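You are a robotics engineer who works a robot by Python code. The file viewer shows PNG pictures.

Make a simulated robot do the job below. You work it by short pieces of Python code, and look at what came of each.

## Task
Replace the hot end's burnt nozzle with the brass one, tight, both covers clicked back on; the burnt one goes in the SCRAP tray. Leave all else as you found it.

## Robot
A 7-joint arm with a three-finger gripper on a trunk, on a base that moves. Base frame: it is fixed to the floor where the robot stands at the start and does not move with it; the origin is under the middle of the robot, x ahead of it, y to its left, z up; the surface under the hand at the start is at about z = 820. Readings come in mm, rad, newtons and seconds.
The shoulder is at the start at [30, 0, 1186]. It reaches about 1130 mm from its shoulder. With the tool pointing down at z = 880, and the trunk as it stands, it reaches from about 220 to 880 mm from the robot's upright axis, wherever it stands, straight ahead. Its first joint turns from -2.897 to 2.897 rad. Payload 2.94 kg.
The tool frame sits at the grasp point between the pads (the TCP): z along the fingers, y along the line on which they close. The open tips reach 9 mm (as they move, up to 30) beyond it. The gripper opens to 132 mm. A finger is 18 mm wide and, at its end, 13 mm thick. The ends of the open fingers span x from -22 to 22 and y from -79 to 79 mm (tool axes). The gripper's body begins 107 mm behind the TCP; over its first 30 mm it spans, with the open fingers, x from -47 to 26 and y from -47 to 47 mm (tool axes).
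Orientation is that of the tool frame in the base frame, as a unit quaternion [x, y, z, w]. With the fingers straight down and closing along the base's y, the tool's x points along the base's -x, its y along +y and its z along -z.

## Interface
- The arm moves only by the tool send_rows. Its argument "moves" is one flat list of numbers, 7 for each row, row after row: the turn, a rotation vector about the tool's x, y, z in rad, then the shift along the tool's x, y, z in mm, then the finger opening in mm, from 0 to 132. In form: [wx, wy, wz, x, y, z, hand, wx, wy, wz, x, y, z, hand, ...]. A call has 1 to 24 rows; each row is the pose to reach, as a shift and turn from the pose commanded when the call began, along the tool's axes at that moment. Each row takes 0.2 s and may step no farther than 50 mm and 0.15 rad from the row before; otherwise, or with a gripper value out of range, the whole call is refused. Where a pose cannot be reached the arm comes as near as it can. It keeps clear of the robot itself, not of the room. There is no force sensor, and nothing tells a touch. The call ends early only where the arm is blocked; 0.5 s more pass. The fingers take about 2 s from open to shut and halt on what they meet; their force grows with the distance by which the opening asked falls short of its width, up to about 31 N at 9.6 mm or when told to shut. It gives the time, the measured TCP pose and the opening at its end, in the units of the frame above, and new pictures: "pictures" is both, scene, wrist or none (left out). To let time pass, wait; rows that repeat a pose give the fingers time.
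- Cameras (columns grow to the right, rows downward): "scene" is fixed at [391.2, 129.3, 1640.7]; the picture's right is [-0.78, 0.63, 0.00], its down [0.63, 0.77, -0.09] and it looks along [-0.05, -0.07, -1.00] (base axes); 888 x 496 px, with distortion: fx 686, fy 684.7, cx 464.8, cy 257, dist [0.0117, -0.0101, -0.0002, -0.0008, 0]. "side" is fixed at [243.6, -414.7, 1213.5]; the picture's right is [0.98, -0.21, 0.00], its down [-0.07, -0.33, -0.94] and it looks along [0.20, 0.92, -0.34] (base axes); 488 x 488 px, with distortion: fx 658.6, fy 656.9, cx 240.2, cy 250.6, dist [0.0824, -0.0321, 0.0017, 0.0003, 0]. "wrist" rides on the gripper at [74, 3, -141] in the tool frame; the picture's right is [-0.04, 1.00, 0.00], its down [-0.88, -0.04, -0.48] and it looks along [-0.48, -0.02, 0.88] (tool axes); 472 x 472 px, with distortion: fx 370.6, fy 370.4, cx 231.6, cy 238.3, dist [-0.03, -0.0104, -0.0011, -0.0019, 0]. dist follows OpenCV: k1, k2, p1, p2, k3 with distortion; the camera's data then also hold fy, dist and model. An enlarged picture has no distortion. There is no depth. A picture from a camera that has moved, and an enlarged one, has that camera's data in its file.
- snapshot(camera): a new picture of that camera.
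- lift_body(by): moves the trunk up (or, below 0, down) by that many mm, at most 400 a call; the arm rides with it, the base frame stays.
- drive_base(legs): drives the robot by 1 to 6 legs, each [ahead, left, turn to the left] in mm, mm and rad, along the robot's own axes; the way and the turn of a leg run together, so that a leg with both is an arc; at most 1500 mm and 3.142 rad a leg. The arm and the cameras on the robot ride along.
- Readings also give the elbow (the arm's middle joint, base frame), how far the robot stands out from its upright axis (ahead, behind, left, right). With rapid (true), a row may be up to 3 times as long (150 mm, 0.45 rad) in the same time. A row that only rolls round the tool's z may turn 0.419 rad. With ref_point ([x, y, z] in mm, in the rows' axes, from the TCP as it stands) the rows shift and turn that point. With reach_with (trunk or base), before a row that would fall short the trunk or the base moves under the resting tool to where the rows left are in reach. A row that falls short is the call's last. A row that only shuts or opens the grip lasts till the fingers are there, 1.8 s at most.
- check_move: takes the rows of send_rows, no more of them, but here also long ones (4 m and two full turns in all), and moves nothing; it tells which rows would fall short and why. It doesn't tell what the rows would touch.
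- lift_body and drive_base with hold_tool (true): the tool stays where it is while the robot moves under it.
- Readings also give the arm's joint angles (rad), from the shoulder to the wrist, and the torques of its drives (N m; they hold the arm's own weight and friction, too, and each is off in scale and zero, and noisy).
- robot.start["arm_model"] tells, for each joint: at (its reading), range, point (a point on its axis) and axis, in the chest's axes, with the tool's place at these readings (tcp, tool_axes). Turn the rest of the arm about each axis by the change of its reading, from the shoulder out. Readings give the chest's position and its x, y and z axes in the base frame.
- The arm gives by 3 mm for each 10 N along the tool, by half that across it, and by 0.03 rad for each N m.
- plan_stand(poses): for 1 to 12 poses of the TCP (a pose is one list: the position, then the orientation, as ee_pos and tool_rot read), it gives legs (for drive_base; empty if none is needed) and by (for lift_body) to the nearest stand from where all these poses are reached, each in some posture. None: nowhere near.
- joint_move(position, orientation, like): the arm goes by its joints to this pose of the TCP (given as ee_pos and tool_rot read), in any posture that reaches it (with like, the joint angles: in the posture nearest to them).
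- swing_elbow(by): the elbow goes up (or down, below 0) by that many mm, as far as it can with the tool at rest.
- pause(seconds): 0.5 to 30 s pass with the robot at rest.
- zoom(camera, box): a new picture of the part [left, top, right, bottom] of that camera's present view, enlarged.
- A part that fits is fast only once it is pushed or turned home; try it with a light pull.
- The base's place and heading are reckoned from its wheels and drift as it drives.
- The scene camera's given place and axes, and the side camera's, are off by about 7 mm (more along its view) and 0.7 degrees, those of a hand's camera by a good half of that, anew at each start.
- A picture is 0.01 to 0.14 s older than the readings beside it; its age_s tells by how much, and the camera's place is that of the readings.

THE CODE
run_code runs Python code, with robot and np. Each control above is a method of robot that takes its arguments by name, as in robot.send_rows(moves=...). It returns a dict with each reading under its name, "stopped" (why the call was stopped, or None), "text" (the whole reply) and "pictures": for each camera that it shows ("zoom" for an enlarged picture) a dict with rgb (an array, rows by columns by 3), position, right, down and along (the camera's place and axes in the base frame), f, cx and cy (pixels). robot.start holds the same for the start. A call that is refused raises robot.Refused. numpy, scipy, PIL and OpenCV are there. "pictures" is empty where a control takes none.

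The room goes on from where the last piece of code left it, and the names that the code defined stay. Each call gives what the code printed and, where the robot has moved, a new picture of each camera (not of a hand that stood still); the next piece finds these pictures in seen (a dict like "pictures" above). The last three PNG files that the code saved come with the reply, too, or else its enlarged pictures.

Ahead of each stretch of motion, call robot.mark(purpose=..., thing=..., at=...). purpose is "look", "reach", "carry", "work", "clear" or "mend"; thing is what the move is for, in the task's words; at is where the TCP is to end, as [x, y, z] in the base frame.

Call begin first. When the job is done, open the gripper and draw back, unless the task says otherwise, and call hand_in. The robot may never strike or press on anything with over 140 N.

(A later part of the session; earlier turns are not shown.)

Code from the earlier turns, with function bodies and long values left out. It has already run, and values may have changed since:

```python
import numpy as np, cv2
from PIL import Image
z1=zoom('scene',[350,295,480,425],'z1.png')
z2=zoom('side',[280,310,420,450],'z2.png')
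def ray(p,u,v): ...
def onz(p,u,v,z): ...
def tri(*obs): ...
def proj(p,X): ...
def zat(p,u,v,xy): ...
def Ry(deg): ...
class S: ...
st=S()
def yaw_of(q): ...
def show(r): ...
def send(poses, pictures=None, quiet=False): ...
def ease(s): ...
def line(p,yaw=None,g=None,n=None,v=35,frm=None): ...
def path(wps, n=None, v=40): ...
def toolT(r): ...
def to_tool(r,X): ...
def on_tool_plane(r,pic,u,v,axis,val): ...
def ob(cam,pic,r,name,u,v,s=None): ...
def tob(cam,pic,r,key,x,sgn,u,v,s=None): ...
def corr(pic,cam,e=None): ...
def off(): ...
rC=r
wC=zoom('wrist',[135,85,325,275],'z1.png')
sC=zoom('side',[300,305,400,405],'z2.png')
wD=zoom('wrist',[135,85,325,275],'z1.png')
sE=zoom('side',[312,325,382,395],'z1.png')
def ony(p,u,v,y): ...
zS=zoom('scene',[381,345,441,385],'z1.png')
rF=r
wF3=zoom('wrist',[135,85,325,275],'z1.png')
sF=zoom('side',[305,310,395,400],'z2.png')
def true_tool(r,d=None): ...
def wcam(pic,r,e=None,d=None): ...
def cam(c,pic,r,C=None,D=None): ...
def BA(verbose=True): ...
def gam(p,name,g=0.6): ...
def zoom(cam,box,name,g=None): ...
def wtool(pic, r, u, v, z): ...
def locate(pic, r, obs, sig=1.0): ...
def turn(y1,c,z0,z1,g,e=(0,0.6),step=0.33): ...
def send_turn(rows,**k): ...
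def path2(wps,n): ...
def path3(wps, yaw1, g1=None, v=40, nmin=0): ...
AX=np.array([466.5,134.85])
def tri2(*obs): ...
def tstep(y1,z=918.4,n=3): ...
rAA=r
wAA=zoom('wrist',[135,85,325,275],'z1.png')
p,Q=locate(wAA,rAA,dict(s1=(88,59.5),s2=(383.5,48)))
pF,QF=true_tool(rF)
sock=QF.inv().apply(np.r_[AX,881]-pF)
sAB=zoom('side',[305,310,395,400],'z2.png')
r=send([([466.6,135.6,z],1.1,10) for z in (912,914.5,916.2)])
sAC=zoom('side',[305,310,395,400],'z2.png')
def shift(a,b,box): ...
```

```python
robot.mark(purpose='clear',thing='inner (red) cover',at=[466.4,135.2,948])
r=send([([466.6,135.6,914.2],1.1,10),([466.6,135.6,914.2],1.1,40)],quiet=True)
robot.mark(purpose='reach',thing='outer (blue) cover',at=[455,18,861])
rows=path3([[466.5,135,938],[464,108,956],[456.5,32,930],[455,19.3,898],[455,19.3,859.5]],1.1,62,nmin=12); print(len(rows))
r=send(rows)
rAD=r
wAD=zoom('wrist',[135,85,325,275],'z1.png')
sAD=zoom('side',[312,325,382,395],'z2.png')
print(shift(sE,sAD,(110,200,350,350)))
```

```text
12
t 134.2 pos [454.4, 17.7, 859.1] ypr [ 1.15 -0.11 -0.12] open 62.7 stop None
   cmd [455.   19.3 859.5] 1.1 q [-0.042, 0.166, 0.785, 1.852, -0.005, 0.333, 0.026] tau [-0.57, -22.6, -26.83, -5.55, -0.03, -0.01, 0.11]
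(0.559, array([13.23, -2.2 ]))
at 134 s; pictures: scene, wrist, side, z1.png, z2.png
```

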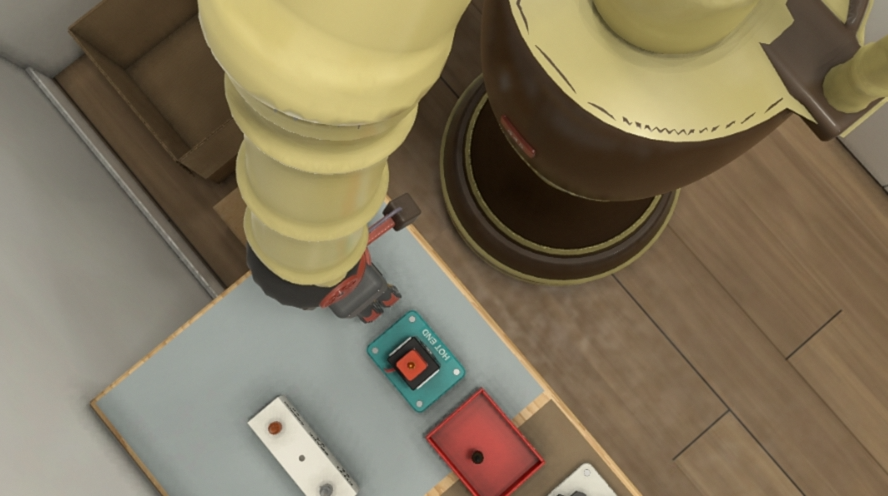

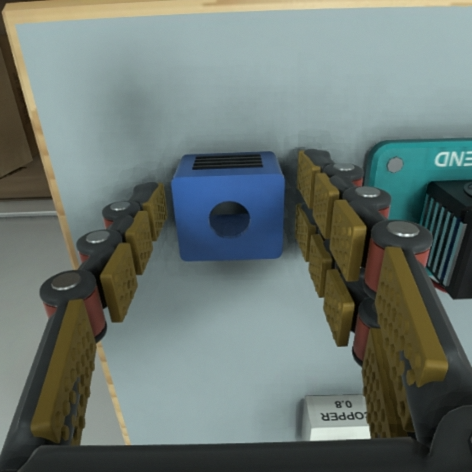

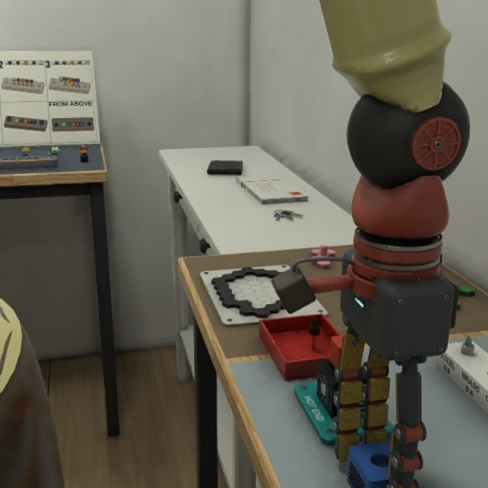

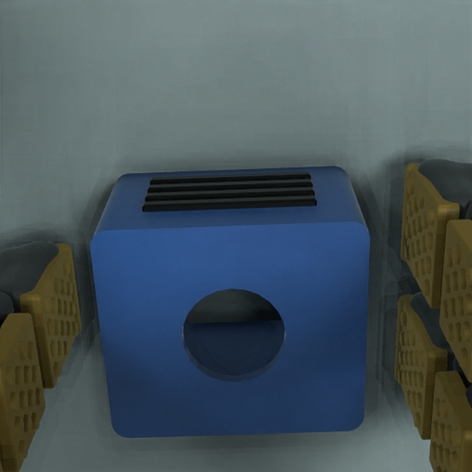

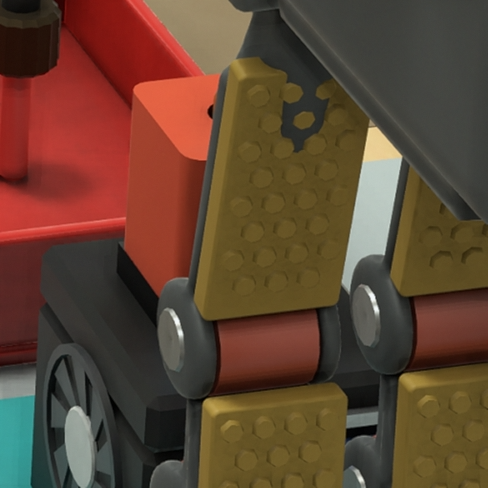

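```python
zAD=zoom('scene',[381,345,441,385],'z3.png'); print('sock in scene',shift(zS,zAD,(240,30,680,200)),shift(zS,zAD,(240,320,680,460)))
r=send([([455.6,19.0,860.8],1.1,54),([455.6,19.0,860.8],1.1,30)])
robot.mark(purpose='carry',thing='outer (blue) cover back to the hot end',at=[466.6,134.9,955])
rows=path3([[455.6,19.5,890],[458,42,945],[464.5,112,970],[466.6,135.3,965],[466.6,135.5,954]],1.1,nmin=12); print(len(rows))
r=send(rows)
rAE=r
wAE=zoom('wrist',[135,85,325,275],'z1.png')
sAE=zoom('side',[295,265,405,400],'z2.png')
```

```text
sock in scene (1.0, array([ 0.02, -0.  ])) (1.0, array([-0.06,  0.02]))
t 135.5 pos [455.2, 17.7, 860.7] ypr [ 1.15 -0.11 -0.23] open 45.5 stop None
   cmd [455.6  19.  860.8] 1.1 q [-0.04, 0.166, 0.782, 1.85, -0.007, 0.339, 0.028] tau [-0.86, -22.85, -26.25, -5.85, -0.23, -0.05, 0.2]
12
t 138.4 pos [466.6, 135.2, 954.5] ypr [1.03 0.11 0.  ] open 45.5 stop None
   cmd [466.6 135.5 954. ] 1.1 q [-0.298, 0.07, 0.658, 1.848, 0.002, 0.564, 0.278] tau [-1.39, -23.01, -28.24, -7.72, -0.26, -0.11, 0.17]
at 138 s; pictures: scene, wrist, side, z3.png, z1.png, z2.png
```

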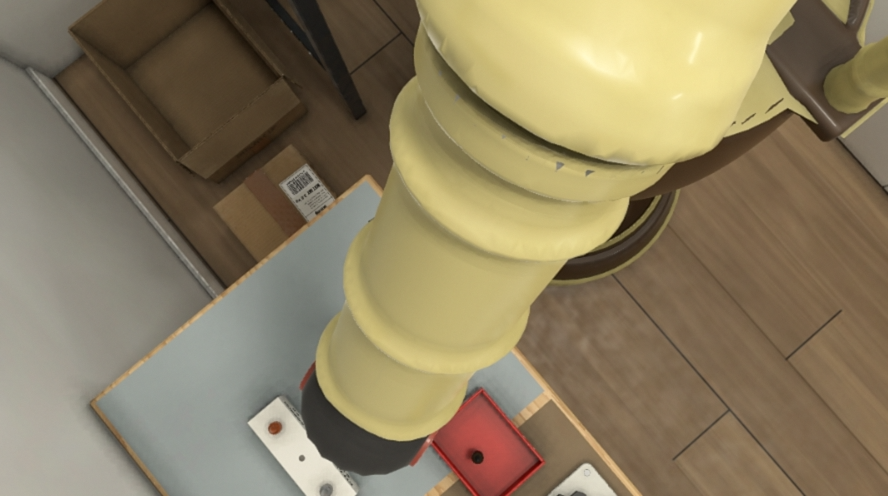

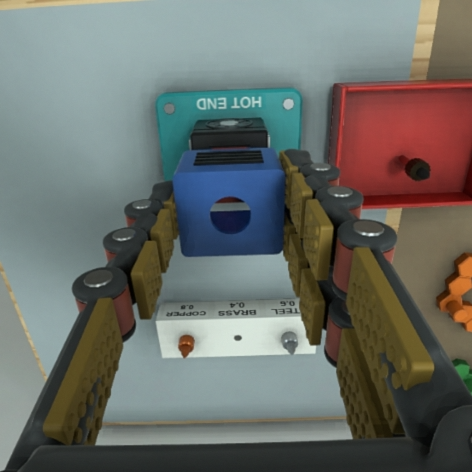

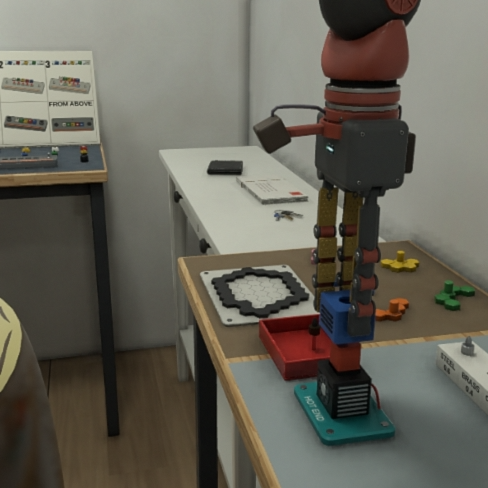

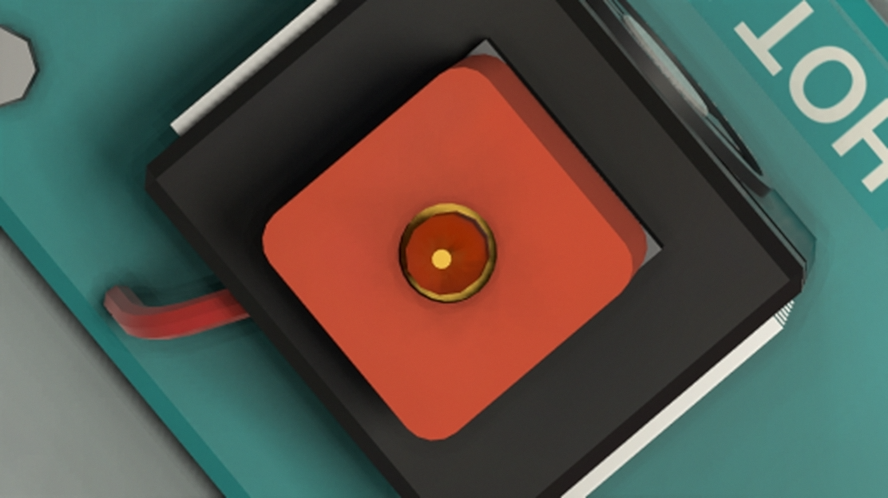

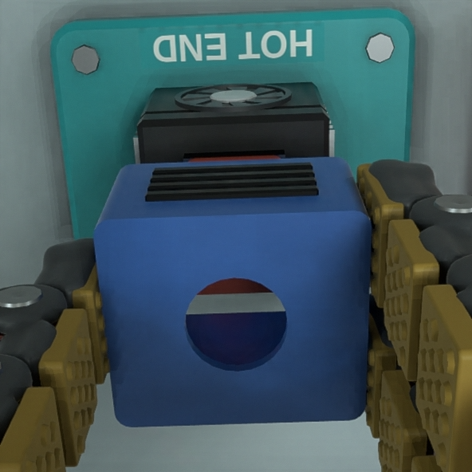

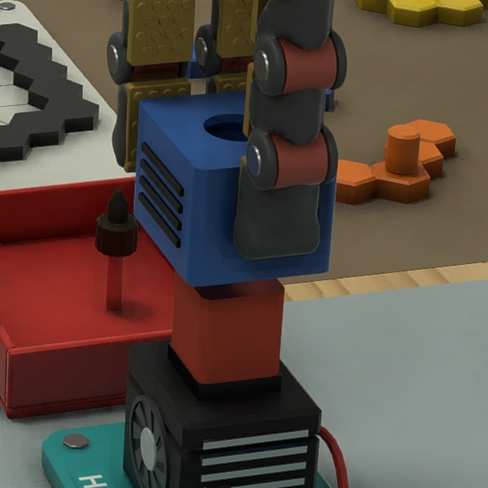

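```python
p,Q=locate(wAE,rAE,dict(s1=(85,59),s2=(380,47.5)))
pC,QC=true_tool(rC); print(pC, np.degrees((Q*QC.inv()).as_rotvec()))
print('in-hand shift px',shift(wD,wAE,(120,165,345,260)))
h=wtool(wAE,rAE,236.3,324,pC[2]-909.7); h0=wtool(wC,rC,237,325.5,pC[2]-909.7); print(h,h0)
rim=QC.inv().apply(np.r_[AX,876]-pC)+(h-h0); now=p+Q.apply(rim); print(now)
d=AX-now[:2]; print(d)
assert np.abs(d).max()<1.5
xy=st.p[:2]+d
robot.mark(purpose='work',thing='outer (blue) cover: press on till it clicks',at=[466.6,135,913])
r=send([(np.r_[xy,z],1.1,30) for z in (950,943,935,928,923,919,916)])
if r['ee_pos'][2]<919.5:
    r=send([(np.r_[xy,z],1.1,30) for z in (913.5,911,909,907.3)])
rAF=r
wAF=zoom('wrist',[135,85,325,275],'z1.png')
sAF=zoom('side',[300,305,400,405],'z2.png')
print('rim',shift(sC,sAF,(140,350,340,385)),'vents',shift(sC,sAF,(96,225,158,330)))
```

```text
true [466.39 135.36 954.25] res [ 0.4  0.3 -0.3 -0.4]
[466.65456045 134.94746251 913.15419787] [-0.09106873  0.03830962 -0.1283368 ]
in-hand shift px (0.997, array([-0.3 , -1.69]))
[ 0.7  -0.17  3.45] [ 0.41 -0.06  3.45]
[465.92310134 135.08582271 917.09185143]
[ 0.57689866 -0.23582271]
t 140.1 pos [467.8, 134.3, 918.2] ypr [1.03 0.11 0.  ] open 45.5 stop None
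   cmd [467.2 135.3 916. ] 1.1 q [-0.298, 0.127, 0.695, 1.824, 0.002, 0.492, 0.276] tau [-0.31, -23.64, -28.68, -7.72, -0.16, -0.26, 0.12]
t 141.1 pos [467.3, 134.7, 913.4] ypr [ 1.03  0.   -0.11] open 45.5 stop None
   cmd [467.2 135.3 907.3] 1.1 q [-0.298, 0.138, 0.702, 1.819, -0.003, 0.483, 0.281] tau [-0.69, -18.92, -24.12, -6.42, -0.09, -1.28, 0.07]
rim (0.996, array([0.06, 0.11])) vents (0.999, array([ 0.1, -0. ]))
at 141 s; pictures: scene, wrist, side, z1.png, z2.png
```

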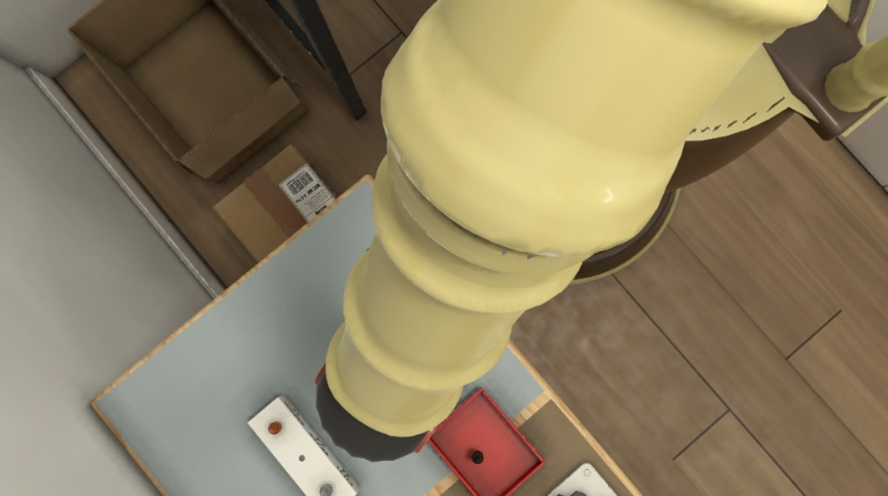

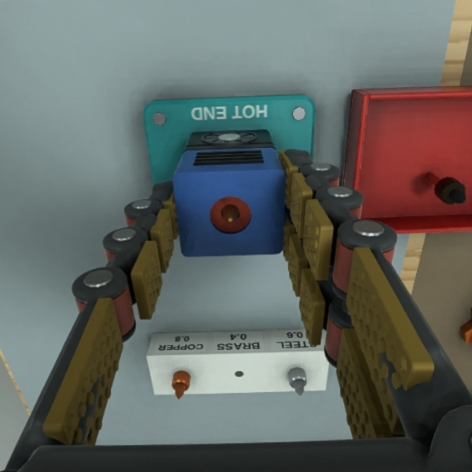

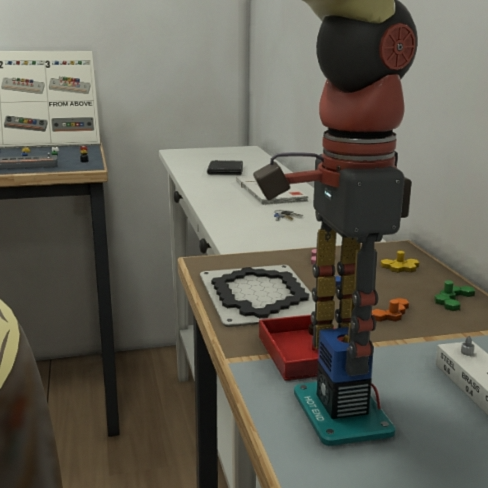

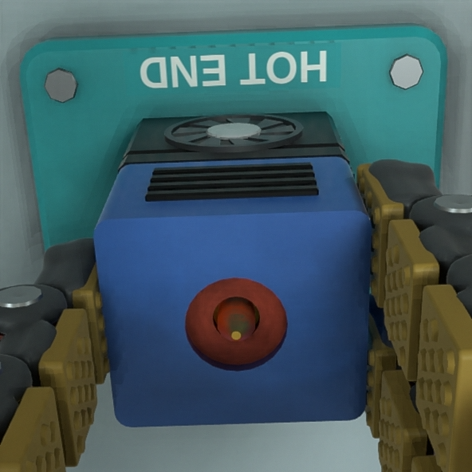

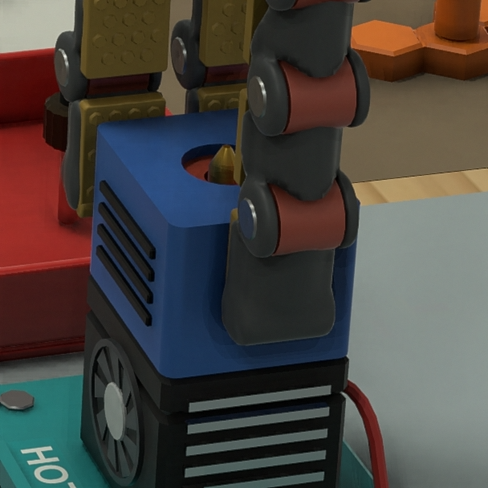

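```python
robot.mark(purpose='work',thing='outer (blue) cover: light pull to check the click',at=[466.8,135,915])
r=send([(np.r_[xy,z],1.1,30) for z in (909.8,912.3,914.0)])
sAG=zoom('side',[300,305,400,405],'z2.png')
print('rim',shift(sC,sAG,(140,350,340,385)),'vents',shift(sC,sAG,(96,225,158,330)))
```

```text
t 141.8 pos [467.3, 134.7, 913.4] ypr [ 1.15  0.   -0.11] open 45.5 stop None
   cmd [467.2 135.3 914. ] 1.1 q [-0.298, 0.133, 0.702, 1.822, -0.002, 0.482, 0.281] tau [-0.09, -26.07, -30.59, -8.09, -0.18, -0.48, 0.16]
rim (0.996, array([0.1 , 0.06])) vents (0.998, array([ 0.11, -0.04]))
at 142 s; pictures: scene, wrist, side, z2.png
```

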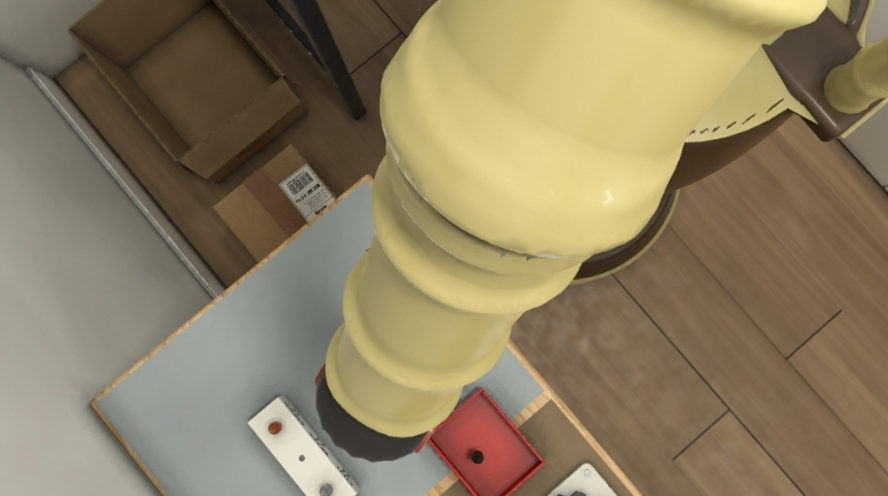

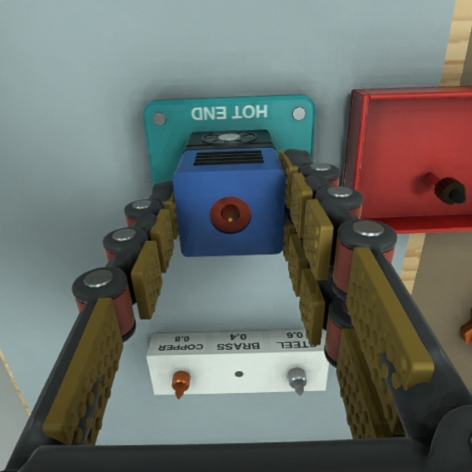

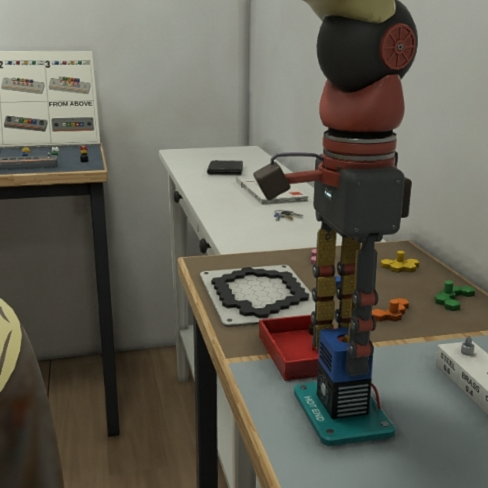

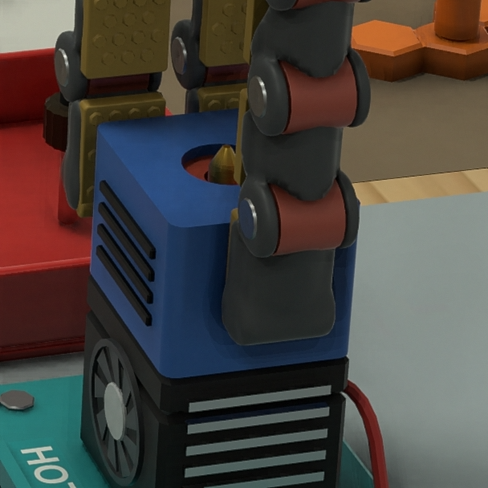

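```python
robot.mark(purpose='clear',thing='hot end',at=[410,400,1050])
r=send([(np.r_[xy,912],1.1,30),(np.r_[xy,912],1.1,66)],quiet=True)
rows=path3([np.r_[xy,950],[460,165,1000],[430,300,1042],[410,400,1050]],0,66,nmin=12)
n=len(rows); rows=[(p_,y_,66+(132-66)*max(0,min(1,(i-3)/(n-6)))) for i,(p_,y_,g_) in enumerate(rows)]
r=send(rows)
wEnd=zoom('wrist',[30,110,190,270],'z1.png',0.8)
sEnd=zoom('side',[280,310,420,450],'z2.png')
zEnd=zoom('scene',[350,295,480,425],'z3.png')
print('cover side',shift(z2,sEnd,(135,120,330,300)),'cover top',shift(z1,zEnd,(310,150,550,230)))
```

```text
t 145.9 pos [410.3, 399.0, 1051.5] ypr [-0.    0.23 -0.23] open 131.6 stop None
   cmd [ 410.  400. 1050.] 0.0 q [-0.81, 0.162, 0.497, 1.621, -0.002, 0.862, 0.81] tau [-0.23, -27.05, -30.83, -9.41, -0.02, -0.21, 0.13]
cover side (0.987, array([-0.02, -0.03])) cover top (0.973, array([-0.01,  0.04]))
at 146 s; pictures: scene, wrist, side, z1.png, z2.png, z3.png
```

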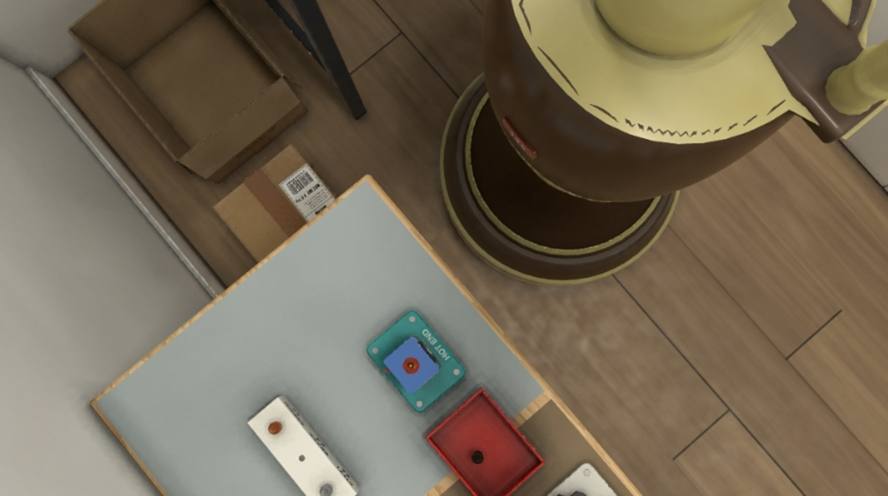

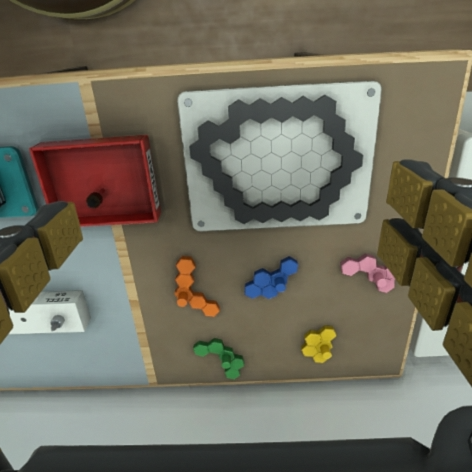

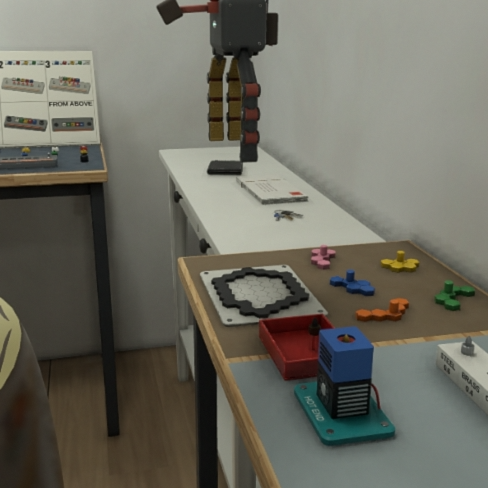

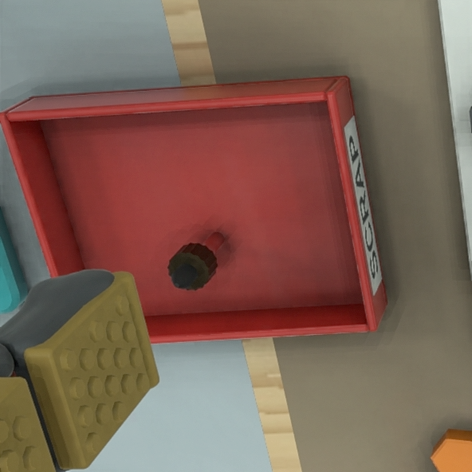

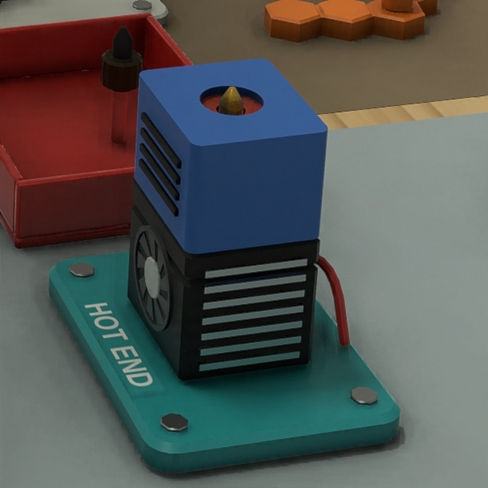

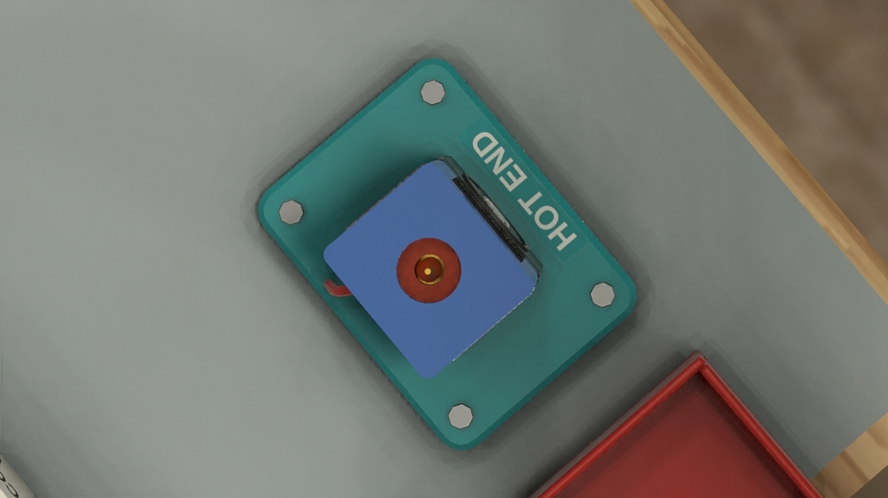

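Request:
hand_in()

```text
Handed in.
```

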